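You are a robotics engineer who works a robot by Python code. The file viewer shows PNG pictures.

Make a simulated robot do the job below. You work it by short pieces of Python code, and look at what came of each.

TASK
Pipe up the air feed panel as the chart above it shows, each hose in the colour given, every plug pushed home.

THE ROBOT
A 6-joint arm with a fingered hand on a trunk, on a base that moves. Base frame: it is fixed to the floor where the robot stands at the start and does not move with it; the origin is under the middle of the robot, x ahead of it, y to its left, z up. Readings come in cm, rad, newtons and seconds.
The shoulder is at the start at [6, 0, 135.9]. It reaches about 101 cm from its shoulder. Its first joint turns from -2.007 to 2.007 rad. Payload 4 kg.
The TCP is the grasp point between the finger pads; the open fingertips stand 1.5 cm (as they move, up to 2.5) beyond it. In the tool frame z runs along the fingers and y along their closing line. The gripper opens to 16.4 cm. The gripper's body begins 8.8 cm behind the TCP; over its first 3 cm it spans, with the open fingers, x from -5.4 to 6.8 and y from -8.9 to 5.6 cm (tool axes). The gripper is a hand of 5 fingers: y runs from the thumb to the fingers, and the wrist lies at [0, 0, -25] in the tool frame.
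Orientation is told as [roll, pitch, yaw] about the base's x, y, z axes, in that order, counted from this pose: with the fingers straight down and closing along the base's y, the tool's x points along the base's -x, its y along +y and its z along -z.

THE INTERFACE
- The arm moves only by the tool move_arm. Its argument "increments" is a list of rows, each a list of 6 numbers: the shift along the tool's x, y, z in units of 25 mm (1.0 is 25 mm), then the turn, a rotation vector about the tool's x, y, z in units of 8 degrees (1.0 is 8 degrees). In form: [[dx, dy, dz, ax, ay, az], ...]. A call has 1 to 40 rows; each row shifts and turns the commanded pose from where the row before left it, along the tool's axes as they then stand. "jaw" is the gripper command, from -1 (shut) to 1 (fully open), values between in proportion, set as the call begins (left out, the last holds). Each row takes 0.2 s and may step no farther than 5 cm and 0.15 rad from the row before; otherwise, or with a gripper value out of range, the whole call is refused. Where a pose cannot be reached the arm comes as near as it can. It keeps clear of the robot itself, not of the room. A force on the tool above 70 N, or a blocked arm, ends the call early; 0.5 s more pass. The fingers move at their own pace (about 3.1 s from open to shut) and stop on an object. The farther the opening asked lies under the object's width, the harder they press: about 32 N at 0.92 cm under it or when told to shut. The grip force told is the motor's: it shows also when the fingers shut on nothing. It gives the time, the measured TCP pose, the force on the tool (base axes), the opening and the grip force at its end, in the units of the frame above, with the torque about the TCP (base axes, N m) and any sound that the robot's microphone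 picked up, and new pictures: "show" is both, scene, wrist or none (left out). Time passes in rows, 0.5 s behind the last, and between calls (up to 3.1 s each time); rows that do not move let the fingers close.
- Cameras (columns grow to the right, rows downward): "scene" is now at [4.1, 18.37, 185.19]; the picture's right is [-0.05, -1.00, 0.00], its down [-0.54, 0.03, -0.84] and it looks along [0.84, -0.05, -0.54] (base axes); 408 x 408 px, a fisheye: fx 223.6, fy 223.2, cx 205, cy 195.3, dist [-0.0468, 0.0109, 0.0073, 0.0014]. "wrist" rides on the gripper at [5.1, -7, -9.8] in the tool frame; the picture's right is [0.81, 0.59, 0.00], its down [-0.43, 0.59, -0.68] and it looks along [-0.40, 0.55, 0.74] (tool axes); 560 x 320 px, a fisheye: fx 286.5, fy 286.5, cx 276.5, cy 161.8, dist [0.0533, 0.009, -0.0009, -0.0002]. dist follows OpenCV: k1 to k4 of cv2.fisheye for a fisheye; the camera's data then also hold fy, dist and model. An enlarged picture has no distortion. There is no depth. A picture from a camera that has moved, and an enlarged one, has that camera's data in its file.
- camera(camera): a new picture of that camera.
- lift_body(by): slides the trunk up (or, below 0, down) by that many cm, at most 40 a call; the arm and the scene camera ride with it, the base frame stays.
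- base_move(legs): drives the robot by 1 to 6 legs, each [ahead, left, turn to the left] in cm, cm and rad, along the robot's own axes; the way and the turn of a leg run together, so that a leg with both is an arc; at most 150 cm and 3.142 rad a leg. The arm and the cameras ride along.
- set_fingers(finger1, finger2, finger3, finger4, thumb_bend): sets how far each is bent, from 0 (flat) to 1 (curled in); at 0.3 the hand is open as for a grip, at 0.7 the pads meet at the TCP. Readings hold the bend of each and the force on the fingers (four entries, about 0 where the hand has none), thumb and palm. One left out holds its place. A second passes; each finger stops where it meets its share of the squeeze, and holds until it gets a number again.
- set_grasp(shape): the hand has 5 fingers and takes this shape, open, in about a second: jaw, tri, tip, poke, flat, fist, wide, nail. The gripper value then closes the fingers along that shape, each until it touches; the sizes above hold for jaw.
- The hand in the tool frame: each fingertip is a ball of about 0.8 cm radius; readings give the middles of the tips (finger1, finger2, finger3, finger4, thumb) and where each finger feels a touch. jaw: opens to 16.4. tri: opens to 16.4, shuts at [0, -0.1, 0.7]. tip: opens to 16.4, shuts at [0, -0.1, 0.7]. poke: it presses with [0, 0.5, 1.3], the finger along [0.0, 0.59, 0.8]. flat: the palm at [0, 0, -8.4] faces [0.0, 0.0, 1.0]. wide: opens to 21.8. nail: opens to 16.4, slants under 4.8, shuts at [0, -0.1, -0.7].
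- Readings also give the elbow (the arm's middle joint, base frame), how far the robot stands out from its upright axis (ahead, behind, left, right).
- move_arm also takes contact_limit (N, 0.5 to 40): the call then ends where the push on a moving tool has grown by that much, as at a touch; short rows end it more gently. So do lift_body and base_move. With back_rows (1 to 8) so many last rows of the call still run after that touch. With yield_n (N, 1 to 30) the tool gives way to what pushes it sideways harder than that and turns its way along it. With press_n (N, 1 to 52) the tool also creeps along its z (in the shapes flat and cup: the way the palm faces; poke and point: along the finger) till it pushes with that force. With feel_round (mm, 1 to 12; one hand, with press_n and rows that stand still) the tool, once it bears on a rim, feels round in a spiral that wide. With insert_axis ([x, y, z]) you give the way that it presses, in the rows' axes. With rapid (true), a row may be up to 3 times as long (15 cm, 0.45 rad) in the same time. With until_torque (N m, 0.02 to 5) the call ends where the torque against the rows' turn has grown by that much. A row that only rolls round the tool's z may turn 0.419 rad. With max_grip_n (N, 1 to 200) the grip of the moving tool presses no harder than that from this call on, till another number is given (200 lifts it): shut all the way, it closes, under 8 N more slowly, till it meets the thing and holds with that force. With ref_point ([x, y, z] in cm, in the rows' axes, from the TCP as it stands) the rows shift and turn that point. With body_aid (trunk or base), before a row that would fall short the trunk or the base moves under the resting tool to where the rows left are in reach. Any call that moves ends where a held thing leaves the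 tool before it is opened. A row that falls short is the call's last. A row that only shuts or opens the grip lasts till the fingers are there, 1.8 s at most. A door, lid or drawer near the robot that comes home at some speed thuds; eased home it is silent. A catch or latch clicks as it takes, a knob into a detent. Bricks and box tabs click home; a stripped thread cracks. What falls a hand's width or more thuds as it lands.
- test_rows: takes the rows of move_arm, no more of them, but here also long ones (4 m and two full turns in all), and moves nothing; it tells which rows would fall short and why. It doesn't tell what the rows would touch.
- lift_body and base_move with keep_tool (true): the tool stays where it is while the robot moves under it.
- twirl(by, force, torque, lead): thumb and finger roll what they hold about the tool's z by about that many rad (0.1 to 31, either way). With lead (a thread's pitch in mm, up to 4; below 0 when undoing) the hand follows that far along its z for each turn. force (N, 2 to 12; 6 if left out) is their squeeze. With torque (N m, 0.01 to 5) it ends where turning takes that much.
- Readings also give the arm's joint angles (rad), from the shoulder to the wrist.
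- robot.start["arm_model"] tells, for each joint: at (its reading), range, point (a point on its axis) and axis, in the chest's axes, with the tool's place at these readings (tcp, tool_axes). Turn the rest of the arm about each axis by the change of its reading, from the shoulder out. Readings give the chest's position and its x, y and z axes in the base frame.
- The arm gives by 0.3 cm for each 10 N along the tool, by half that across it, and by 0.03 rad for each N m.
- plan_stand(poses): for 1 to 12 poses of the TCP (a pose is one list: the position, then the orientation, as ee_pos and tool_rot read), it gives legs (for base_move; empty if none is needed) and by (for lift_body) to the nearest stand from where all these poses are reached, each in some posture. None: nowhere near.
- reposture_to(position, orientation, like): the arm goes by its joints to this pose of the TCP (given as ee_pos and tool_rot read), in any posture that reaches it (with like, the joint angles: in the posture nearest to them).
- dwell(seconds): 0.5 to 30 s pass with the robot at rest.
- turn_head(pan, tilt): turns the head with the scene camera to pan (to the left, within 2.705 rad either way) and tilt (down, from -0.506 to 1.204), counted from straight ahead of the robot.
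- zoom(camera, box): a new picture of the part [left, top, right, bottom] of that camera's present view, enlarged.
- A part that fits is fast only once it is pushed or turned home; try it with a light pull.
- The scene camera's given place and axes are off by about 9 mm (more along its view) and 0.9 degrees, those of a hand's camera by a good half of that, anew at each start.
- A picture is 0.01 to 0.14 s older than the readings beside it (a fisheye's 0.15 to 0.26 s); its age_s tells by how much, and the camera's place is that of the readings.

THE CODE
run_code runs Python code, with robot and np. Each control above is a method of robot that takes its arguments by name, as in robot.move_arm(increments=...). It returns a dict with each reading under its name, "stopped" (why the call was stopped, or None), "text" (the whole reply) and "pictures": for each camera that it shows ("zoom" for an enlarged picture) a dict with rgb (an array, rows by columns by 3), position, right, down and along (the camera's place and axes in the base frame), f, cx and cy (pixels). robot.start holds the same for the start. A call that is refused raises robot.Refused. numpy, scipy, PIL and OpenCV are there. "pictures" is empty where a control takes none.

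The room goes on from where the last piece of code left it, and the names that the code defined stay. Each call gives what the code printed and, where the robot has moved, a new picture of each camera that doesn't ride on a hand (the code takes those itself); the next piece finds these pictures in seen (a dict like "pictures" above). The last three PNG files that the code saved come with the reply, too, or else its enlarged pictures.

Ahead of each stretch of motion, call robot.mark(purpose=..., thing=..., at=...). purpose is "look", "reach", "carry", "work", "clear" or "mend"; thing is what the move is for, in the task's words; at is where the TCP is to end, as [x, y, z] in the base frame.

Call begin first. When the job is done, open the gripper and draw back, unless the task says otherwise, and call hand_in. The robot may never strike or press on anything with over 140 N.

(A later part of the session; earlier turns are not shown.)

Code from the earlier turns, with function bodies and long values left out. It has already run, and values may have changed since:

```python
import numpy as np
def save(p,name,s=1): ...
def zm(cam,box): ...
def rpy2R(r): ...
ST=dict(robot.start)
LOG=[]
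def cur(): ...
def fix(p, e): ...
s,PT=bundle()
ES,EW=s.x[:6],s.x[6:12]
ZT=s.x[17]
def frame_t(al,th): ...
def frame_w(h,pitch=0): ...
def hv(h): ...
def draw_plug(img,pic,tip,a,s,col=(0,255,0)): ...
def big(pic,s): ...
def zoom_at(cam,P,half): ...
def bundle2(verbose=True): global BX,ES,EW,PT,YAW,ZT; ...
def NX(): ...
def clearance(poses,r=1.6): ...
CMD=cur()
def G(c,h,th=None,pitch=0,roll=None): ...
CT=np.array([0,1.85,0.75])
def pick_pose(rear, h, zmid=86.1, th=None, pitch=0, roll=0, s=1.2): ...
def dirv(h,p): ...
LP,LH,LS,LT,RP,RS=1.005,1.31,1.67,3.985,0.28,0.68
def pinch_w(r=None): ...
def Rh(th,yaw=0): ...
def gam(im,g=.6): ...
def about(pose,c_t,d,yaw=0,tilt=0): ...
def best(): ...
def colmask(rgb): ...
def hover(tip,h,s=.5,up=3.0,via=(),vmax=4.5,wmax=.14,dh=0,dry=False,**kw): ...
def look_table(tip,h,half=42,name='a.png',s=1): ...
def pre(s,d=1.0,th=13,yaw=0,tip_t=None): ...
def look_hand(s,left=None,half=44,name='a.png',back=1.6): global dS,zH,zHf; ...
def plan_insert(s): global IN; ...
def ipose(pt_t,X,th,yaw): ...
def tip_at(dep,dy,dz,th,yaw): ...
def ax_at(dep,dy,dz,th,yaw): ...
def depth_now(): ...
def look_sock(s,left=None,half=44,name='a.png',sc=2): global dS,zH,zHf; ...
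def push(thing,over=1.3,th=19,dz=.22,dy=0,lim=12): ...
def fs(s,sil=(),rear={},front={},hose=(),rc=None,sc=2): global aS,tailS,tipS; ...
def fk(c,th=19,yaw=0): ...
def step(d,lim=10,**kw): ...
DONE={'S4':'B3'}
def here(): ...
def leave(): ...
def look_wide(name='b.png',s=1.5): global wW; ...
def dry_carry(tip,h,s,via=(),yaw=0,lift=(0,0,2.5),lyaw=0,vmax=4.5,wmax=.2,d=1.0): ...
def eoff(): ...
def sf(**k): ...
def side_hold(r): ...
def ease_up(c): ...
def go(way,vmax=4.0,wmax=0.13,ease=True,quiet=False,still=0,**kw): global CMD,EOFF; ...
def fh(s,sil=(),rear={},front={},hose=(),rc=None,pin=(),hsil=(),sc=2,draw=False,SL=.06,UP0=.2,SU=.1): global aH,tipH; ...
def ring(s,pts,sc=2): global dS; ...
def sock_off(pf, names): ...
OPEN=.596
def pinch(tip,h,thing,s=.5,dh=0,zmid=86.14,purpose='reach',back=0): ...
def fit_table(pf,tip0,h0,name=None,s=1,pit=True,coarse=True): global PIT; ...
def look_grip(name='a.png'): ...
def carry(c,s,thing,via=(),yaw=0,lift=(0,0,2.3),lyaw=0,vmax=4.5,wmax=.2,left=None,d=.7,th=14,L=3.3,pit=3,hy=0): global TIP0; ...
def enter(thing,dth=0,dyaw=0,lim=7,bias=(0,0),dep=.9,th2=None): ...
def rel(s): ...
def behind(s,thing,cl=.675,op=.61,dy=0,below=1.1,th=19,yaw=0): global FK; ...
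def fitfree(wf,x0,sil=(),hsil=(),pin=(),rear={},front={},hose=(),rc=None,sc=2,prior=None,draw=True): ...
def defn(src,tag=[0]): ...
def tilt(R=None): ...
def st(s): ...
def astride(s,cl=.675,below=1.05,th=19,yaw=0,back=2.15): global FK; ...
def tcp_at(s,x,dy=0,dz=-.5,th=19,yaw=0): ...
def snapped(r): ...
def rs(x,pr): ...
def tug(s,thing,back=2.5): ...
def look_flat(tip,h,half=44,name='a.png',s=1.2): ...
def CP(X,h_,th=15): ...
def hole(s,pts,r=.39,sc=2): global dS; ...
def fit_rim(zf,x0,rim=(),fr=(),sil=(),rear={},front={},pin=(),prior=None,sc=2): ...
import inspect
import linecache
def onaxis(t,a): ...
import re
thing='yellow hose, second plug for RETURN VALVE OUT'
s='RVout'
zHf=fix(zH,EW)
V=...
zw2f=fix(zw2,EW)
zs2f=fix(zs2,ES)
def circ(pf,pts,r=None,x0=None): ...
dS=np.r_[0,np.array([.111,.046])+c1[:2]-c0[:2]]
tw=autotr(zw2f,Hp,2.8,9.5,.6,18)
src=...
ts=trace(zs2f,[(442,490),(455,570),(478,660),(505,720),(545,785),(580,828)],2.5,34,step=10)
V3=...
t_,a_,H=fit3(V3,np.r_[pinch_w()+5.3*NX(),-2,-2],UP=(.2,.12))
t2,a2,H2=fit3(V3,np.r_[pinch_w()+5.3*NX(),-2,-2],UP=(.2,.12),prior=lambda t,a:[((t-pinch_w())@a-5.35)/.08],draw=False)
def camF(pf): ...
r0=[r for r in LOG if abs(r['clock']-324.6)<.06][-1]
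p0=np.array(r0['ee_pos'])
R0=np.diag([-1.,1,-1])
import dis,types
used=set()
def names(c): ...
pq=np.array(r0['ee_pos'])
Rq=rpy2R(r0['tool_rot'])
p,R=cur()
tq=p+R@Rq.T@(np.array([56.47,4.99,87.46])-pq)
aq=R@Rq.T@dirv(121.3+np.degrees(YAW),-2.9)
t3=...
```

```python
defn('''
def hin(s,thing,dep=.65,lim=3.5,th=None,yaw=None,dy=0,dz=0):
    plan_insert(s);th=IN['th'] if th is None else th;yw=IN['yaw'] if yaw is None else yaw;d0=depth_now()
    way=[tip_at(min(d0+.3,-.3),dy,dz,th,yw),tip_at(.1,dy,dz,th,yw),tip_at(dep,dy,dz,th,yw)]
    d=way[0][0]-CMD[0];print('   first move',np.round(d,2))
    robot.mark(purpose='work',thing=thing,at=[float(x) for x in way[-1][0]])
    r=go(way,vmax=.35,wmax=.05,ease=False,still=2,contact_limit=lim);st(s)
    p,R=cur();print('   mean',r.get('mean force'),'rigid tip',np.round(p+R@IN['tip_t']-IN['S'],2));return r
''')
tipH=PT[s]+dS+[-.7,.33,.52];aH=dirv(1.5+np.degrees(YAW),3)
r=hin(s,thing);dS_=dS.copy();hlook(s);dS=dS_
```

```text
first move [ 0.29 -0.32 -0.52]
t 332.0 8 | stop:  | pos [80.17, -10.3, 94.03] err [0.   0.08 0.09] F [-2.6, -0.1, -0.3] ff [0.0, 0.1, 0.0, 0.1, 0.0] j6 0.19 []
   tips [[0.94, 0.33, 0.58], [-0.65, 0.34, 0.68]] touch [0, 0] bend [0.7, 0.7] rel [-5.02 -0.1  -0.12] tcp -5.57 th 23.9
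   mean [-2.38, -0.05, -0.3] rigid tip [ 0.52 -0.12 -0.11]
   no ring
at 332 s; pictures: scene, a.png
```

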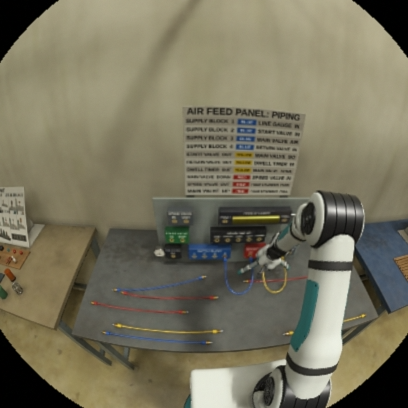

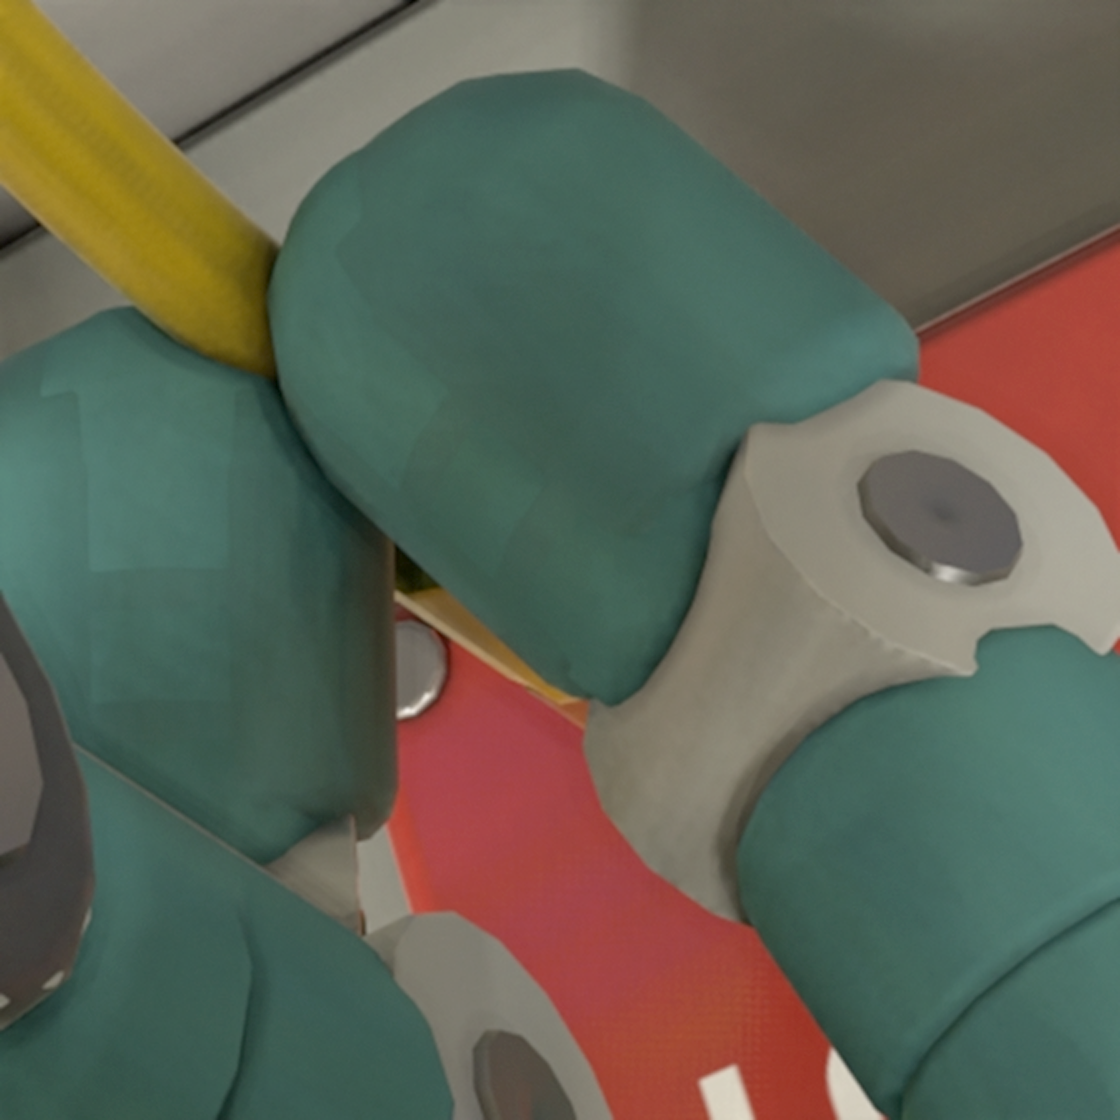

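```python
p0,R_=CMD
r=go([(p0+.55*NX()+[0,.1,.25],R_)],vmax=.3,ease=False,still=2,contact_limit=5);st(s);print(r.get('mean force'));dS_=dS.copy();hlook(s);dS=dS_
```

```text
t 333.2 5 | stop:  | pos [80.58, -10.24, 94.1] err [-0.14  0.05 -0.09] F [-4.9, -0.4, -0.8] ff [0.0, 0.0, 0.0, 0.0, 0.0] j6 0.201 []
   tips [[0.93, 0.05, 0.49], [-0.59, 0.22, 0.6]] touch [0, 0] bend [0.71, 0.71] rel [-4.83 -0.01 -0.05] tcp -5.16 th 23.9
[-5.37, -0.25, -0.94]
   no ring
at 333 s; pictures: scene, a.png
```

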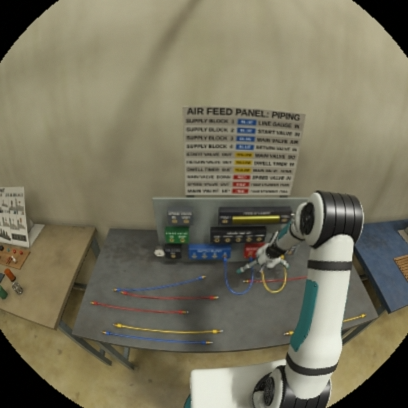

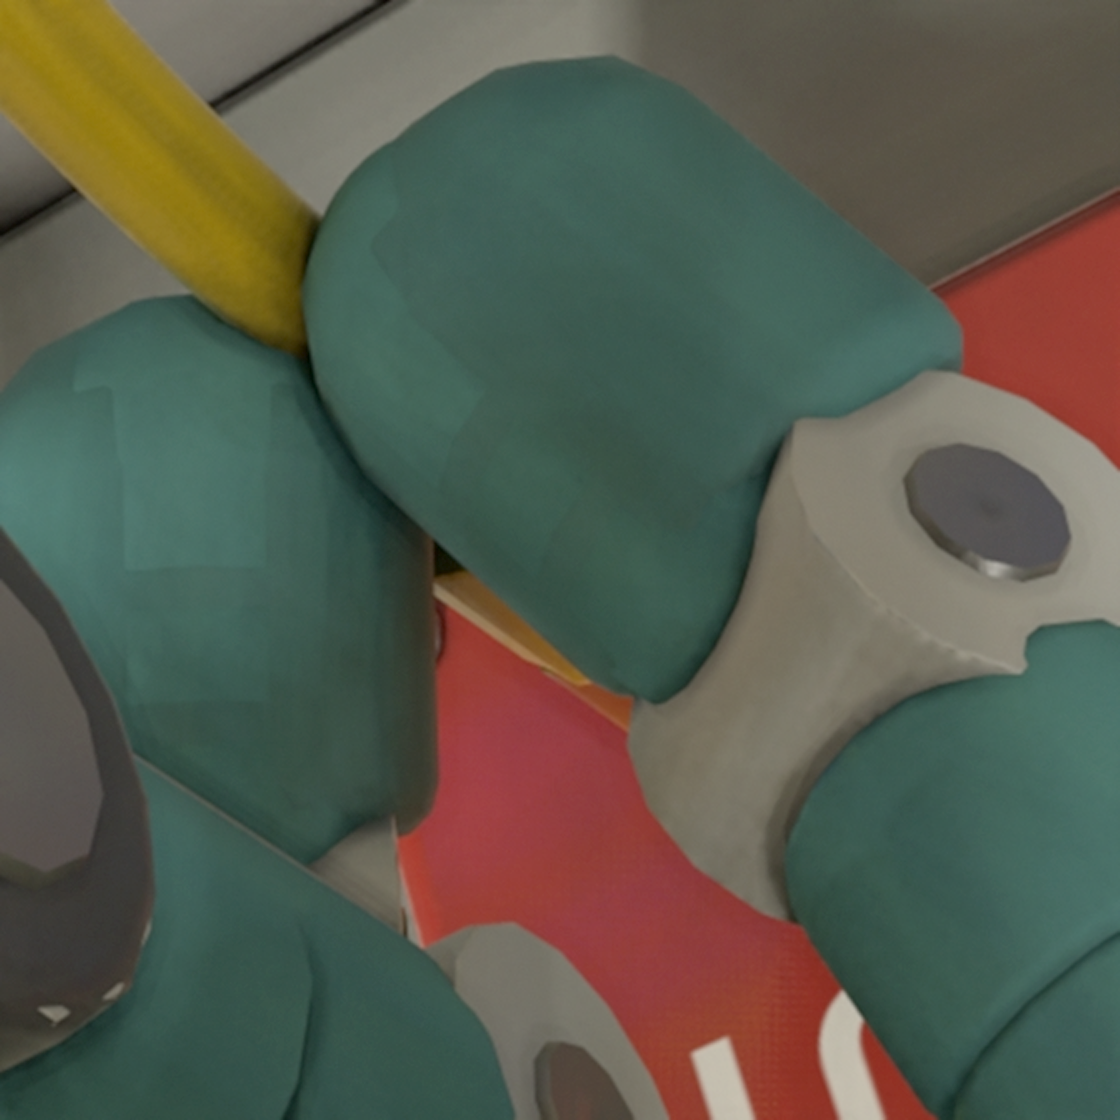

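```python
V4=[dict(pic=zHf,sil=[(440,597),(490,630),(540,665)],rim=[(440,577),(465,571)],fr=[(555,674),(588,684)],hsil=[(560,684),(590,705),(625,728)],hose=[(30,40),(130,165),(240,262)])]
t4,a4,H4=fit3(V4,np.r_[pinch_w()+5.1*NX(),0,0],UP=(.22,.08),LAT=(.06,.06),prior=lambda t,a:[(a[2]-.03)/.05]);print(np.round(t4-PT[s]-dS,2),np.round(t4-LT*a4-PT[s]-dS,2))
```

```text
tip [ 86.17 -10.04  93.58] head 0.6 (in hand -0.8) pitch 2.9 L 5.23 lat -0.11 up 0.36 rms 0.88 sd [0.32 0.17 0.2  1.44 1.67] k [ 0.027 -0.058 -0.003 -0.     0.013  0.001  0.   ] shift [0. 0.]
[ 0.42  0.02 -0.13] [-3.56  0.08 -0.33]
at 333 s; pictures: b.png
```

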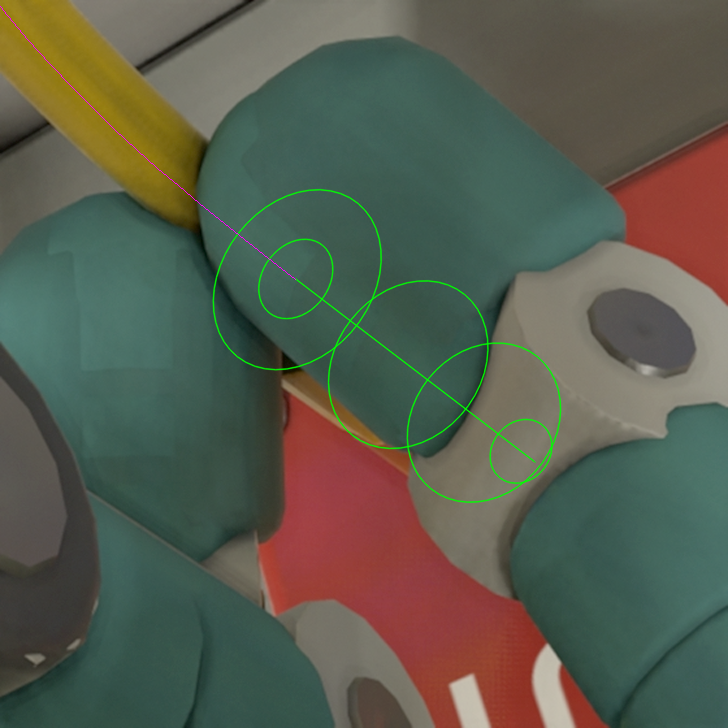

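```python
p0,R_=CMD
way=[(p0+.8*NX()+[0,0,.12],R_),(p0+1.9*NX()+[0,0,.15],R_)]
robot.mark(purpose='work',thing=thing,at=[float(x) for x in way[-1][0]])
r=go(way,vmax=.35,ease=False,contact_limit=12);st(s);print(snapped(r));dS_=dS.copy();hlook(s);dS=dS_
```

```text
t 334.9 6 | stop:  | pos [81.96, -10.39, 94.28] err [-0.66 -0.05 -0.06] F [-15.1, 2.2, 0.3] ff [0.0, 3.7, 0.1, 0.1, 0.0] j6 0.239 ['heard: snap']
   tips [[0.9, -0.2, 0.28], [-0.6, -0.29, 0.46]] touch [[0.81, 0.49, 0.59], None] bend [0.72, 0.73] rel [-3.87 -0.18  0.14] tcp -3.78 th 23.4
True
   ring off [-0.058 -0.126] pts 6 / 6
at 335 s; pictures: scene, a.png
```

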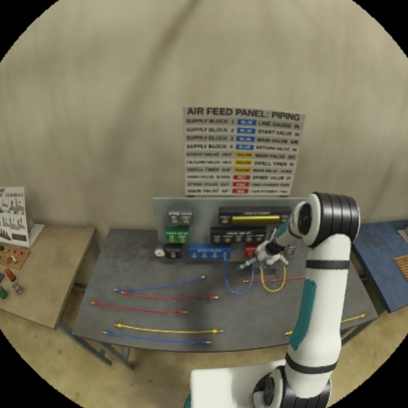

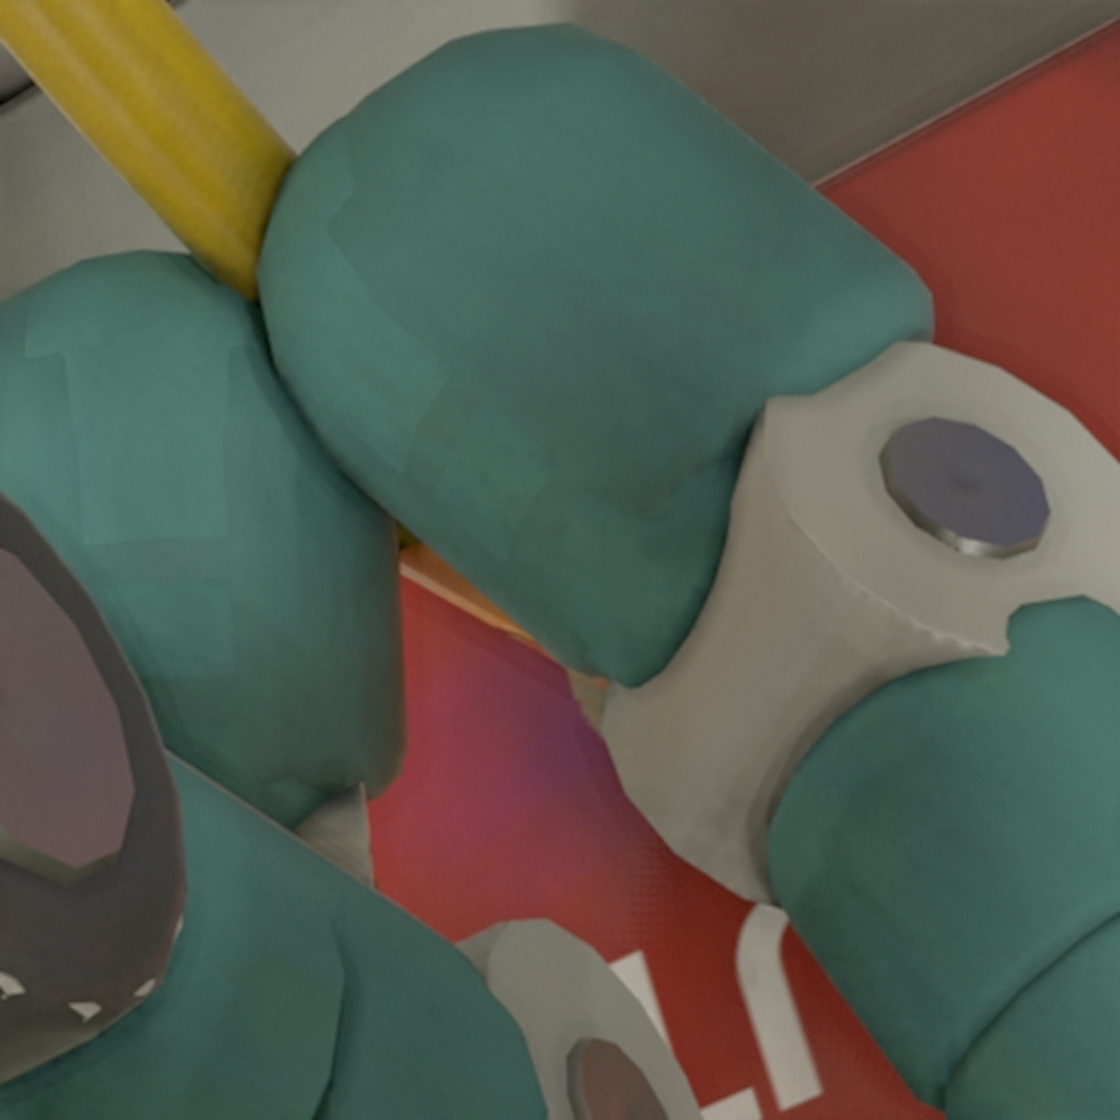

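```python
defn('''
def hout(s,thing,to=-5.55,name='a.png'):
    p,R=CMD;tg=p+(to-(p-PT[s])@NX())*NX()
    robot.mark(purpose='work',thing=thing+', light pull',at=[float(x) for x in tg])
    r=go([(tg,R)],vmax=.9,ease=False)
    if r['stopped']: r=go([(tg,R)],vmax=.9,ease=False)
    st(s);Fx=r['wrist_force'][0]
    robot.mark(purpose='clear',thing=thing,at=[float(x) for x in CMD[0]])
    sf(finger2=OPEN,finger3=OPEN);look_sock(s,None,half=48,sc=1.4,name=name);return Fx
''')
print('pull',hout(s,thing));DONE['RVout']='Y2'
zs=zm('scene',[270,255,390,355]);zsf=fix(zs,ES);save(big(zs,2.5),'b.png')
```

```text
t 336.1 3 | stop:  | pos [80.54, -10.21, 94.46] err [0.35 0.07 0.12] F [2.9, 0.9, 0.0] ff [0.1, 0.0, 0.1, 0.1, 0.0] j6 0.201 []
   tips [[0.89, 0.97, 0.99], [-0.6, 0.61, 0.78]] touch [0, 0] bend [0.66, 0.68] rel [-4.13 -0.01  0.27] tcp -5.21 th 24.1
t 337.4 fingers | stop:  | pos [80.38, -10.39, 94.44] err [ 0.19 -0.11  0.1 ] F [-0.5, -0.8, -0.3] ff [0.1, 0.0, 0.1, 0.0, 0.0] j6 0.201 []
   ring off [-0.023 -0.088] pts 26 / 27
pull 2.9
at 337 s; pictures: scene, a.png, b.png
```

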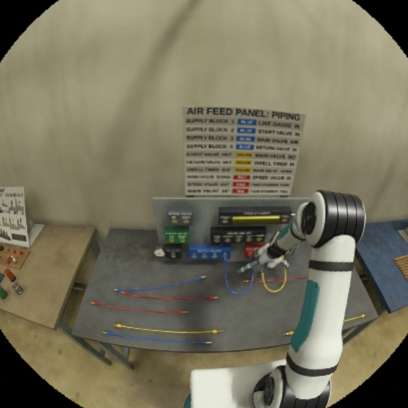

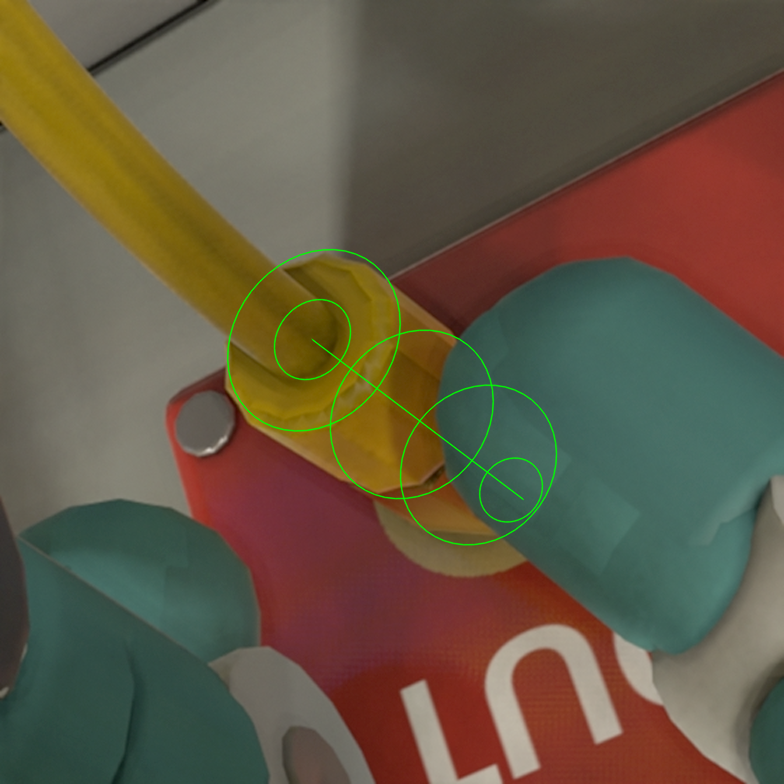

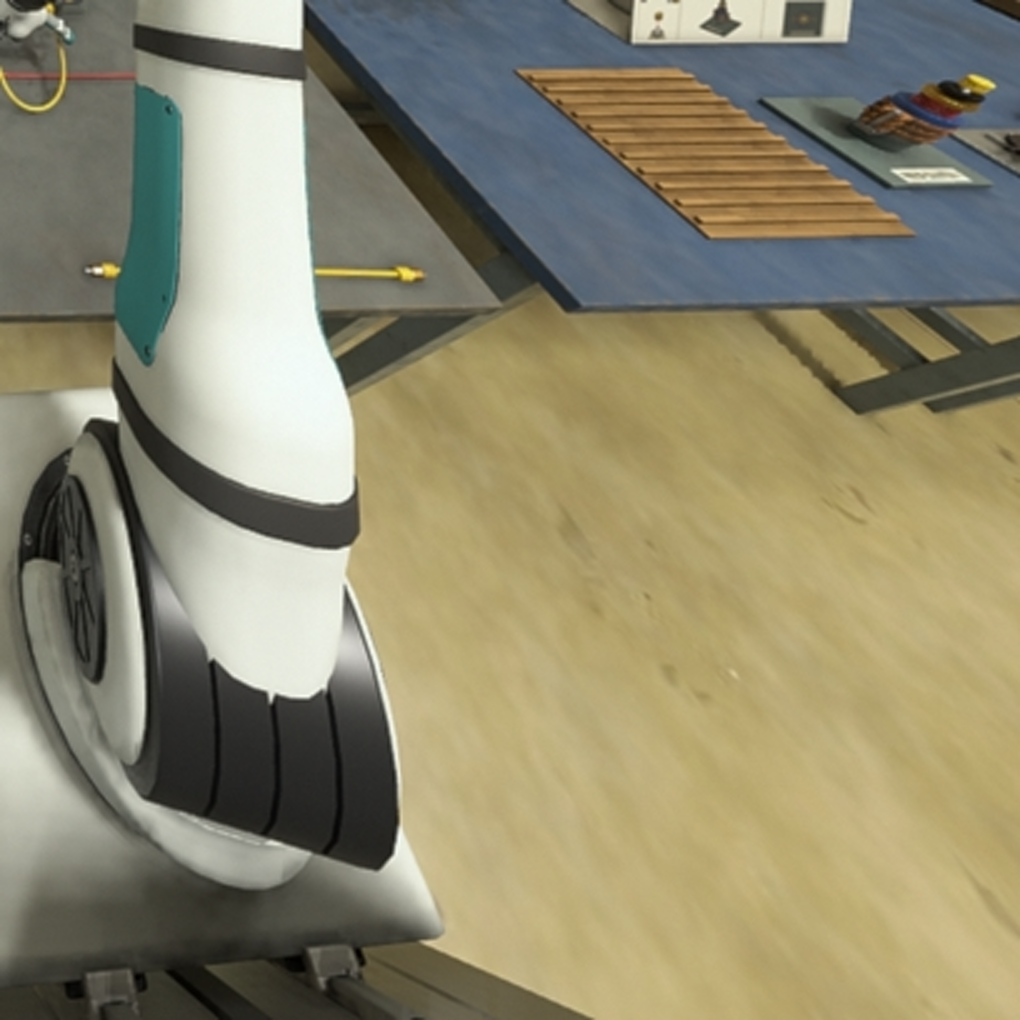

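```python
defn('''
def find(tip,h,half=15,name='b.png'):
    z=fix(zoom_at('scene',np.r_[tip[:2],ZT]-2*hv(h),half),ES);return fit_table(z,np.r_[tip[:2],ZT],h,name,1.5,pit=False)
''')
tip,h=find([47.5,-14.5],90)
print(robot.start['arm_model'])
for th in(15,17,19,21):
    print(th,clearance([(PT['HOME']-3.75*NX()+[0,0,.3],Rh(th))],(1.,11.7)))
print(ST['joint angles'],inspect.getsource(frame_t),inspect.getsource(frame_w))
```

```text
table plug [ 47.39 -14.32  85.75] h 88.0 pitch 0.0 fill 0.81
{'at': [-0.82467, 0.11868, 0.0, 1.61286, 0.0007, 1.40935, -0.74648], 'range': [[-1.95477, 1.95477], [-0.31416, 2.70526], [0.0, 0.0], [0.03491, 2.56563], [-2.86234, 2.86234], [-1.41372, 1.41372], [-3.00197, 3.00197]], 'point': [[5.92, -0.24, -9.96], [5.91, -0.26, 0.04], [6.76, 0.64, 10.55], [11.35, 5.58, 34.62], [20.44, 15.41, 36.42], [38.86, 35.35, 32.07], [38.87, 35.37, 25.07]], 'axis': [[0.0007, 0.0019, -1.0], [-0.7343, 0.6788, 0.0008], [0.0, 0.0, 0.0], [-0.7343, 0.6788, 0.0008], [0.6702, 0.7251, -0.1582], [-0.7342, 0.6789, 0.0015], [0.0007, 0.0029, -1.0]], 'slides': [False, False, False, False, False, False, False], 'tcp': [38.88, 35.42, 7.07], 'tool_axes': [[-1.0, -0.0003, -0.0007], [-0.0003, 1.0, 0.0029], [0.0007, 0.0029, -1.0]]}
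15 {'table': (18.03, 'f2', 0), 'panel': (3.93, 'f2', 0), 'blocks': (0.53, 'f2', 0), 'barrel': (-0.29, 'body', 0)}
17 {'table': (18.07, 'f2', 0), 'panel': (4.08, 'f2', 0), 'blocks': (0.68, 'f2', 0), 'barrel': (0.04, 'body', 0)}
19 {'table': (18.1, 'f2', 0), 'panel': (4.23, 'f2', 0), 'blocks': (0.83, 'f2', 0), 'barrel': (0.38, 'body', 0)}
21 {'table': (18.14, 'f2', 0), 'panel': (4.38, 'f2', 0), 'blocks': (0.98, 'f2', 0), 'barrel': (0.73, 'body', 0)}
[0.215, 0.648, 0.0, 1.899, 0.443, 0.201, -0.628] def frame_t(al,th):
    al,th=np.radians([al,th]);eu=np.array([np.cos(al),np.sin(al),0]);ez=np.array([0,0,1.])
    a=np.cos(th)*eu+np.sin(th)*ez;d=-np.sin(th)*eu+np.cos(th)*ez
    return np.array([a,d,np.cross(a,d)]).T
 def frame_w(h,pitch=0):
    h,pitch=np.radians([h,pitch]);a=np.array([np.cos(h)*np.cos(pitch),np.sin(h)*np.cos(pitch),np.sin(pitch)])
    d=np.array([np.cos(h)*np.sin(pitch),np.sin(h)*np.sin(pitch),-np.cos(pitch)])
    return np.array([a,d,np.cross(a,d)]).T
at 337 s; pictures: b.png
```

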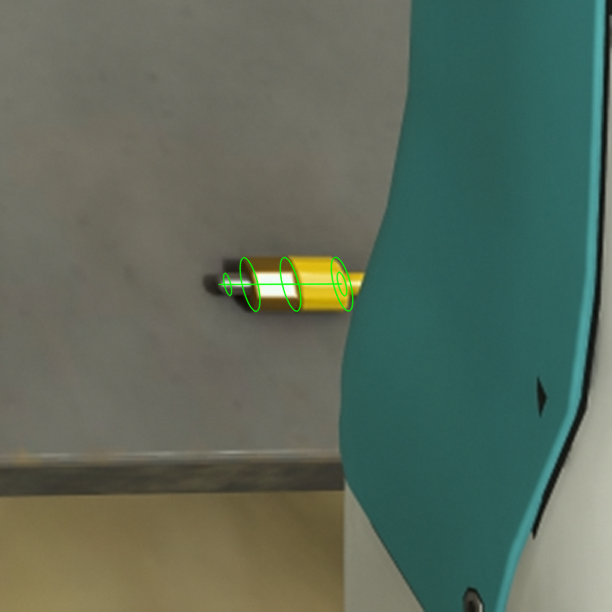

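```python
TH=12;thing='second yellow hose, plug for MAIN VALVE HOME';s='HOME'
src=inspect.getsource(hpinch).replace("s=-.1,dh=0,zmid=86.1,purpose='reach',cl=.71","s=-.6,dh=0,zmid=86.12,purpose='reach',cl=(.705,.72)").replace("finger2=cl,finger3=cl","finger2=cl[0],finger3=cl[1]");defn(src)
p,R=here()
via=[(p+[-1.2,0,3.6],R),G([66,-14,97],35),G([51,-17.5,92],88)]
hover(tip,h,s=-.6,up=2.2,via=via,wmax=.148,dh=5,dry=True)
robot.mark(purpose='reach',thing=thing,at=[float(x) for x in pick_pose(tip-LT*hv(h),h,s=-.6)[0]])
r=hover(tip,h,s=-.6,up=2.2,via=via,wmax=.148,dh=5,still=1)
tip,h=look_table(tip,h);tip,h=look_flat(np.r_[tip[:2],ZT],h)
```

```text
14 rows {'table': (2.3, 'f2', 13), 'panel': (5.22, 'f3', 0), 'blocks': (1.82, 'f3', 0), 'barrel': (6.49, 'body', 0)}
every row is in reach
fingertips at the last pose, as now bent (base frame): [[36.3, -25.3, 88.8], [45.4, -18.5, 88.4], [48.9, -18.3, 88.4], [58.6, -24.1, 88.8], [47.2, -19.1, 93.0]]
14 rows {'table': (2.3, 'f2', 13), 'panel': (5.22, 'f3', 0), 'blocks': (1.82, 'f3', 0), 'barrel': (6.49, 'body', 0)}
t 340.9 15 | stop:  | pos [47.34, -20.7, 88.55] err [0.18 0.22 0.1 ] F [-0.5, -1.6, 0.1] ff [0.1, 0.0, 0.1, 0.0, 0.0] j6 0.464 []
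   table plug [ 47.4  -14.17  85.74] h 87.4 pitch -0.5 fill 1.00
   table plug [ 47.39 -14.16  85.75] h 87.6 pitch 0.0 fill 1.00
at 341 s; pictures: scene, a.png
```

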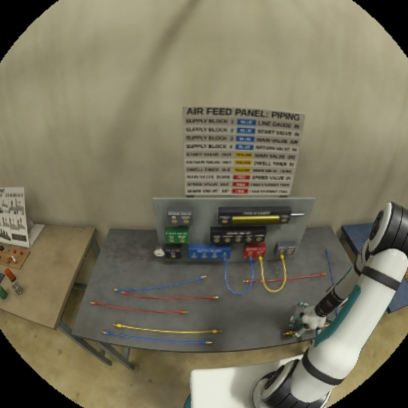

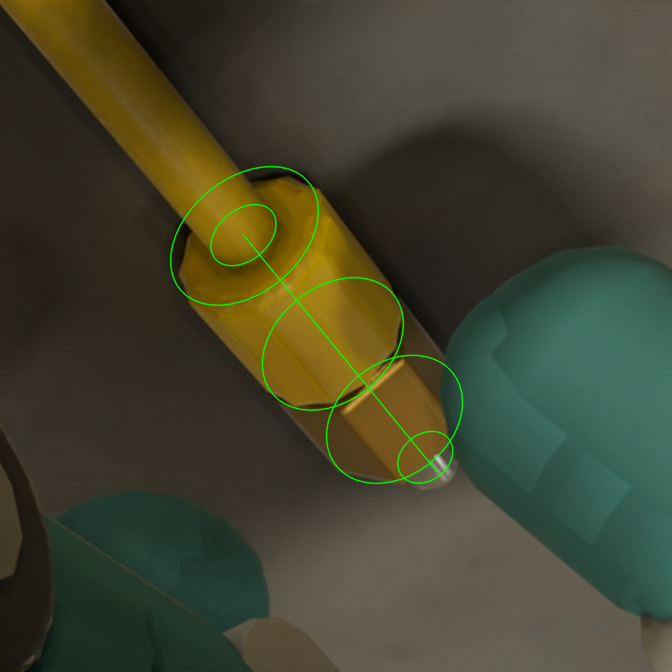

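```python
c,tip,h=hpinch(tip,h,thing,dh=5)
zH=zoom_at('wrist',pinch_w()+2.3*hv(h),46);zHf=fix(zH,EW);im=gam(big(zH,1.5),.7);draw_plug(im,zHf,tip,hv(h),1.5);save(im,'a.png')
```

```text
t 341.7 3 | stop:  | pos [47.25, -20.95, 86.4] err [ 0.12 -0.13  0.06] F [0.5, 0.4, -0.1] ff [0.0, 0.1, 0.1, 0.0, 0.1] j6 0.426 []
   table plug [ 47.14 -15.09  85.75] h 88.1 pitch 0.0 fill 0.97
   off along -0.69 lat 0.13 dz 0.05
t 342.3 1 | stop:  | pos [47.35, -21.54, 86.55] err [ 0.35 -0.13  0.17] F [0.6, -0.8, -0.1] ff [0.0, 0.0, 0.1, 0.1, 0.0] j6 0.436 []
t 343.6 fingers | stop:  | pos [47.18, -21.66, 86.61] err [ 0.18 -0.25  0.23] F [-1.6, 1.0, 5.8] ff [0.0, 4.7, 0.0, 0.1, 0.0] j6 0.44 []
   tips [[0.83, 0.59, 0.75], [-0.82, 0.61, 0.73]] touch [[1.19, 0.24, 1.58], None] pinch z 86.02
at 344 s; pictures: scene, c.png, a.png
```

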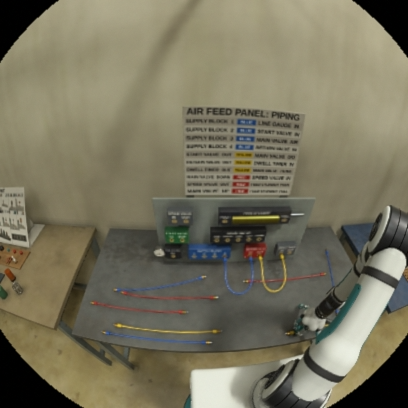

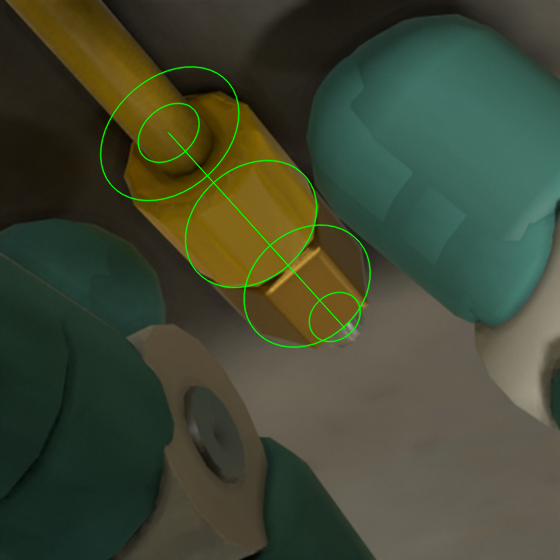

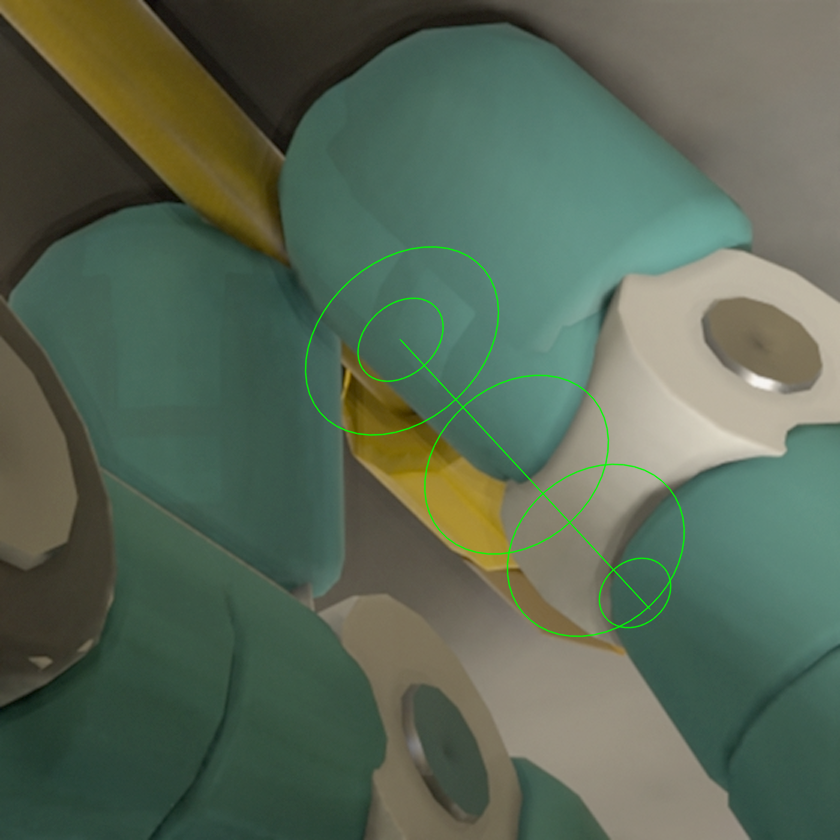

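```python
robot.mark(purpose='mend',thing=thing,at=[float(x) for x in CMD[0]+.8*hv(h)])
r=sf(finger2=OPEN,finger3=OPEN)
zH=zoom_at('wrist',tip-1.8*hv(h),44);zHf=fix(zH,EW);save(gam(big(zH,2),.6),'a.png')
M_,tl=colmask(zH['rgb']);save((np.dstack([M_]*3)*255).astype(np.uint8),'b.png')
t1,h1=fit_table(zHf,tip+.5*hv(h),h,'c.png',1,pit=False,coarse=False)
```

```text
t 344.9 fingers | stop:  | pos [47.24, -21.56, 86.48] err [ 0.24 -0.15  0.1 ] F [0.1, 0.1, 0.3] ff [0.1, 0.0, 0.0, 0.0, 0.0] j6 0.435 []
   table plug [ 47.27 -14.83  85.75] h 88.8 pitch 0.0 fill 0.99
at 345 s; pictures: scene, a.png, b.png, c.png
```

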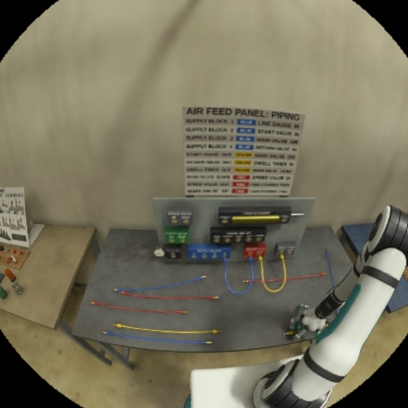

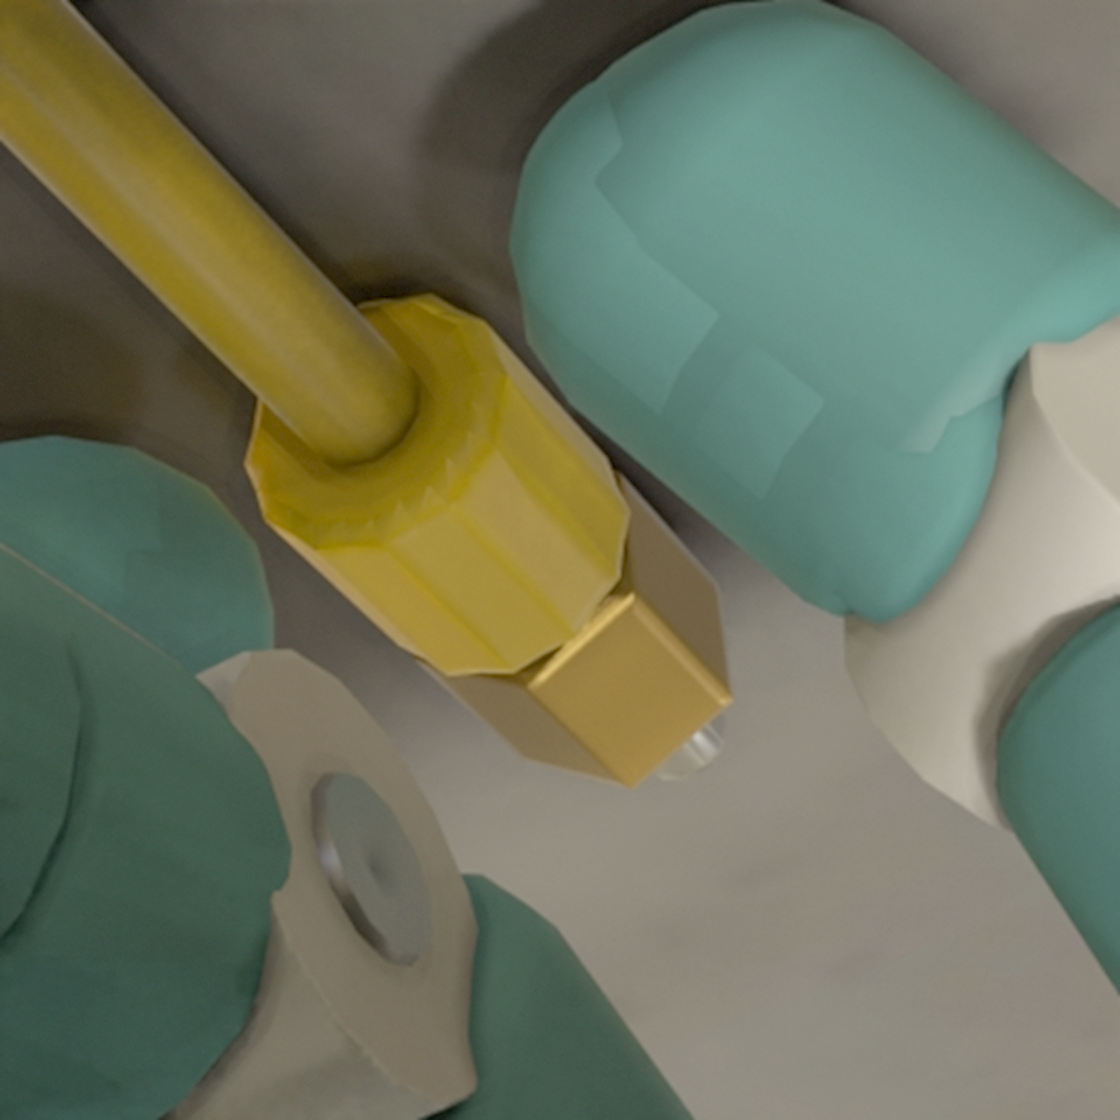

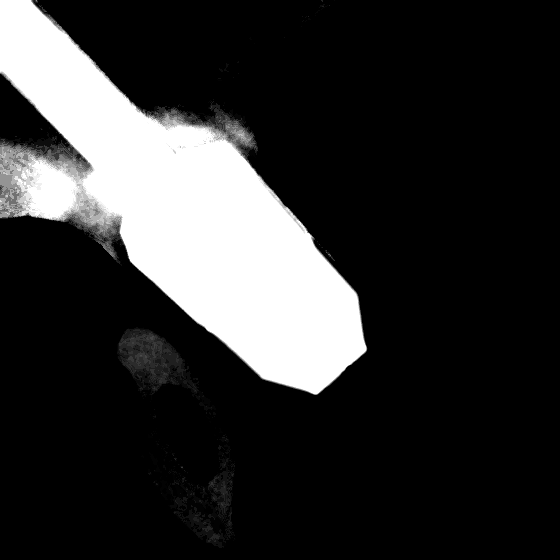

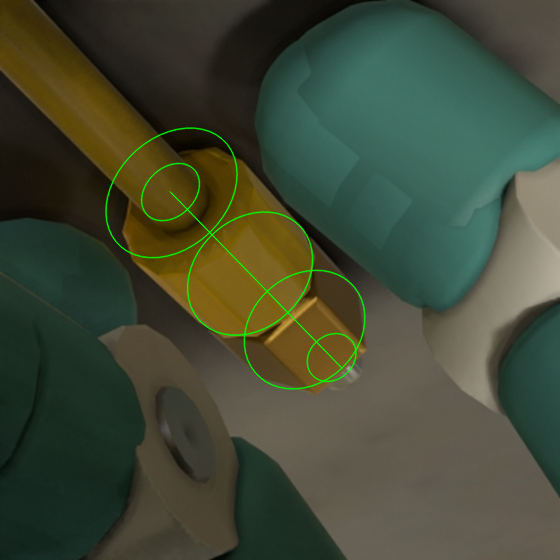

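```python
defn('''
def colmask(rgb):
    g=cv2.GaussianBlur(rgb,(0,0),1).astype(np.float32);mx=g.max(2);ch=mx-g.min(2);sat=ch/(mx+8)
    teal=(g[...,1]>=mx-1)&(g[...,1]>1.25*g[...,0])
    return np.clip((sat-.3)/.15,0,1)*np.clip((ch-20)/10,0,1)*~teal,teal
def hpinch(tip,h,thing,s=-.6,dh=5,zmid=86.12,purpose='reach',cl=(.705,.72),look=True):
    pose=about(pick_pose(tip-LT*hv(h),h,zmid=zmid,s=s),CT,[0,0,0],dh)
    robot.mark(purpose=purpose,thing=thing,at=[float(x) for x in pose[0]])
    c=to_cmd(pose);r=go([c],vmax=1.5,ease=True)
    zb=.6*cur()[0][2]+.4*(CMD[0]+eoff())[2];dz=pose[0][2]-zb
    zf=fix(zoom_at('wrist',tip-2.3*hv(h),44),EW);zf['position']=zf['position']+[0,0,zb-cur()[0][2]]
    t1,h1=fit_table(zf,tip,h,'c.png',1,pit=False,coarse=False);p,R=cur()
    e=t1-(LT-s)*hv(h1)-(p+R@CT);e[2]=0;al=e@hv(h1);la=e@hv(h1+90);print('   off along %.2f lat %.2f dz %.2f'%(al,la,dz))
    if abs(al)>.45 or abs(la)>.4 or dz>.3 or dz<-.2:
        print('   NOT CLOSED');return None,t1,h1
    r=sf(finger2=cl[0],finger3=cl[1]);print('   tips',r['fingertips'][1:3],'pinch z %.2f'%pinch_w()[2])
    z=zoom_at('wrist',pinch_w()+2.3*hv(h),46);im=gam(big(z,1.5),.7);draw_plug(im,fix(z,EW),t1,hv(h1),1.5);save(im,'a.png')
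    return c,t1,h1
''')
tip,h=fit_table(zHf,t1+.2*hv(h),h1,'b.png',1,pit=False,coarse=False)
c,tip,h=hpinch(tip,h,thing,purpose='mend')
```

```text
table plug [ 47.29 -14.62  85.75] h 88.8 pitch 0.0 fill 0.97
t 345.7 2 | stop:  | pos [47.29, -21.27, 86.32] err [ 0.18 -0.16 -0.04] F [0.5, -0.7, 0.6] ff [0.1, 0.1, 0.0, 0.1, 0.0] j6 0.436 []
   table plug [ 47.35 -14.31  85.75] h 89.1 pitch 0.0 fill 0.99
   off along 0.41 lat -0.12 dz 0.10
t 346.9 fingers | stop:  | pos [47.17, -21.23, 86.63] err [ 0.06 -0.12  0.27] F [-1.2, 1.4, 7.4] ff [0.1, 8.3, 0.1, 0.0, 0.0] j6 0.443 []
   tips [[0.8, 0.74, 0.89], [-0.91, 0.82, 0.79]] pinch z 85.98
at 347 s; pictures: scene, b.png, c.png, a.png
```

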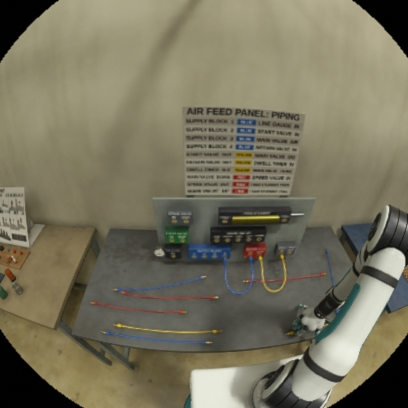

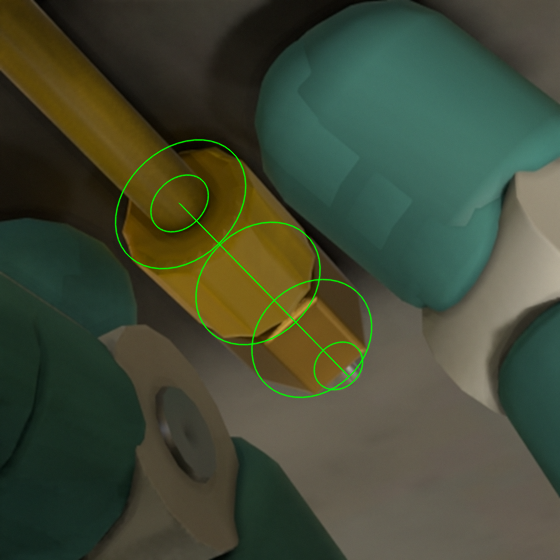

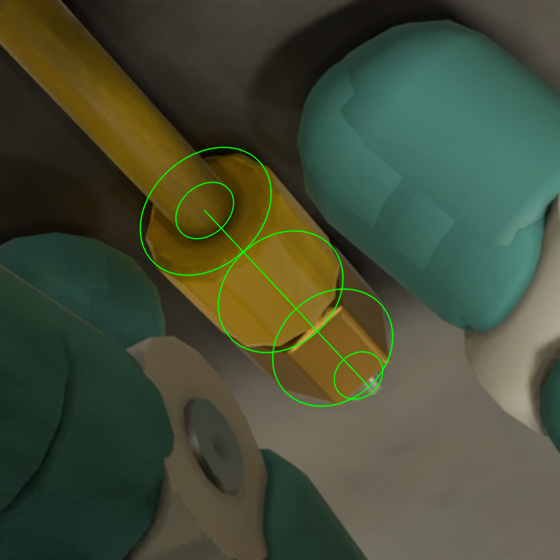

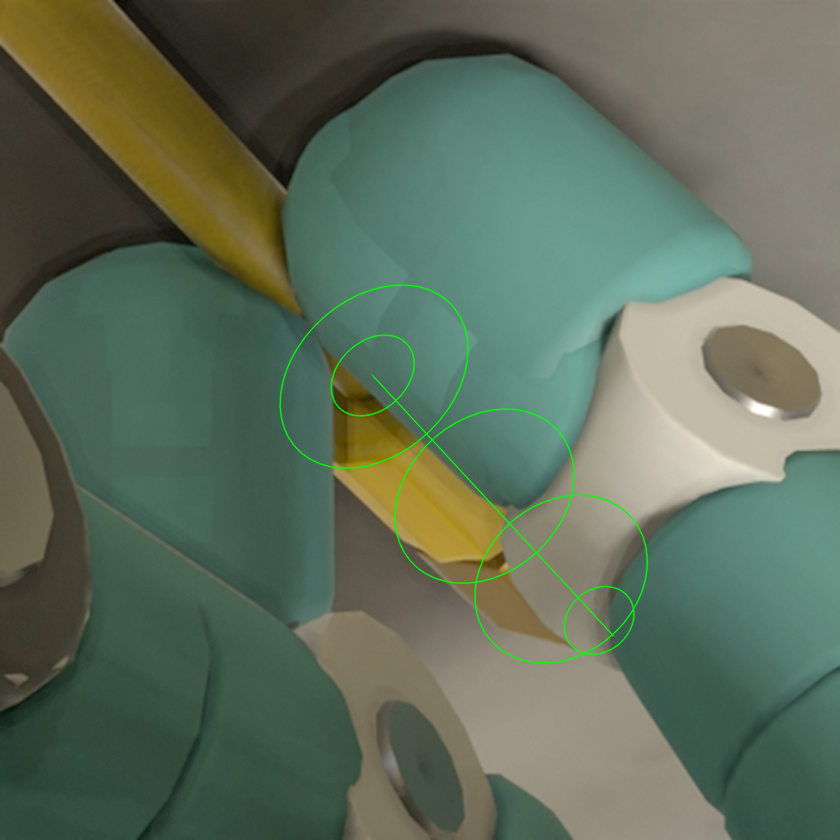

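```python
via=[about(CMD,CT,[0,.6,3],0),G([54,-13.5,96.5],68),G([67,-9,104],22,15)]
kw=dict(yaw=5,th=18,L=5.7,pit=-3,hy=-5,d=.9)
hcarry(s,thing,via,dry=True,**kw)
r=hcarry(s,thing,via,**kw)
```

```text
16 rows {'table': (1.19, 'f2', 0), 'panel': (7.64, 'f3', 15), 'blocks': (4.24, 'f3', 15), 'barrel': (3.89, 'body', 15)}
every row is in reach
t 351.1 18 | stop:  | pos [78.38, -7.85, 104.58] err [ 0.01 -0.03  0.07] F [-0.1, 0.2, 0.2] ff [0.1, 0.0, 0.0, 0.1, 0.0] j6 0.518 []
   tips [[0.65, 0.62, 0.72], [-0.55, 0.38, 0.52]] touch [0, 0] bend [0.69, 0.71] rel [-6.76  0.2   0.03] tcp -7.42 th 17.7
   ring off [-0.035 -0.071] pts 22 / 22
at 351 s; pictures: scene, a.png
```

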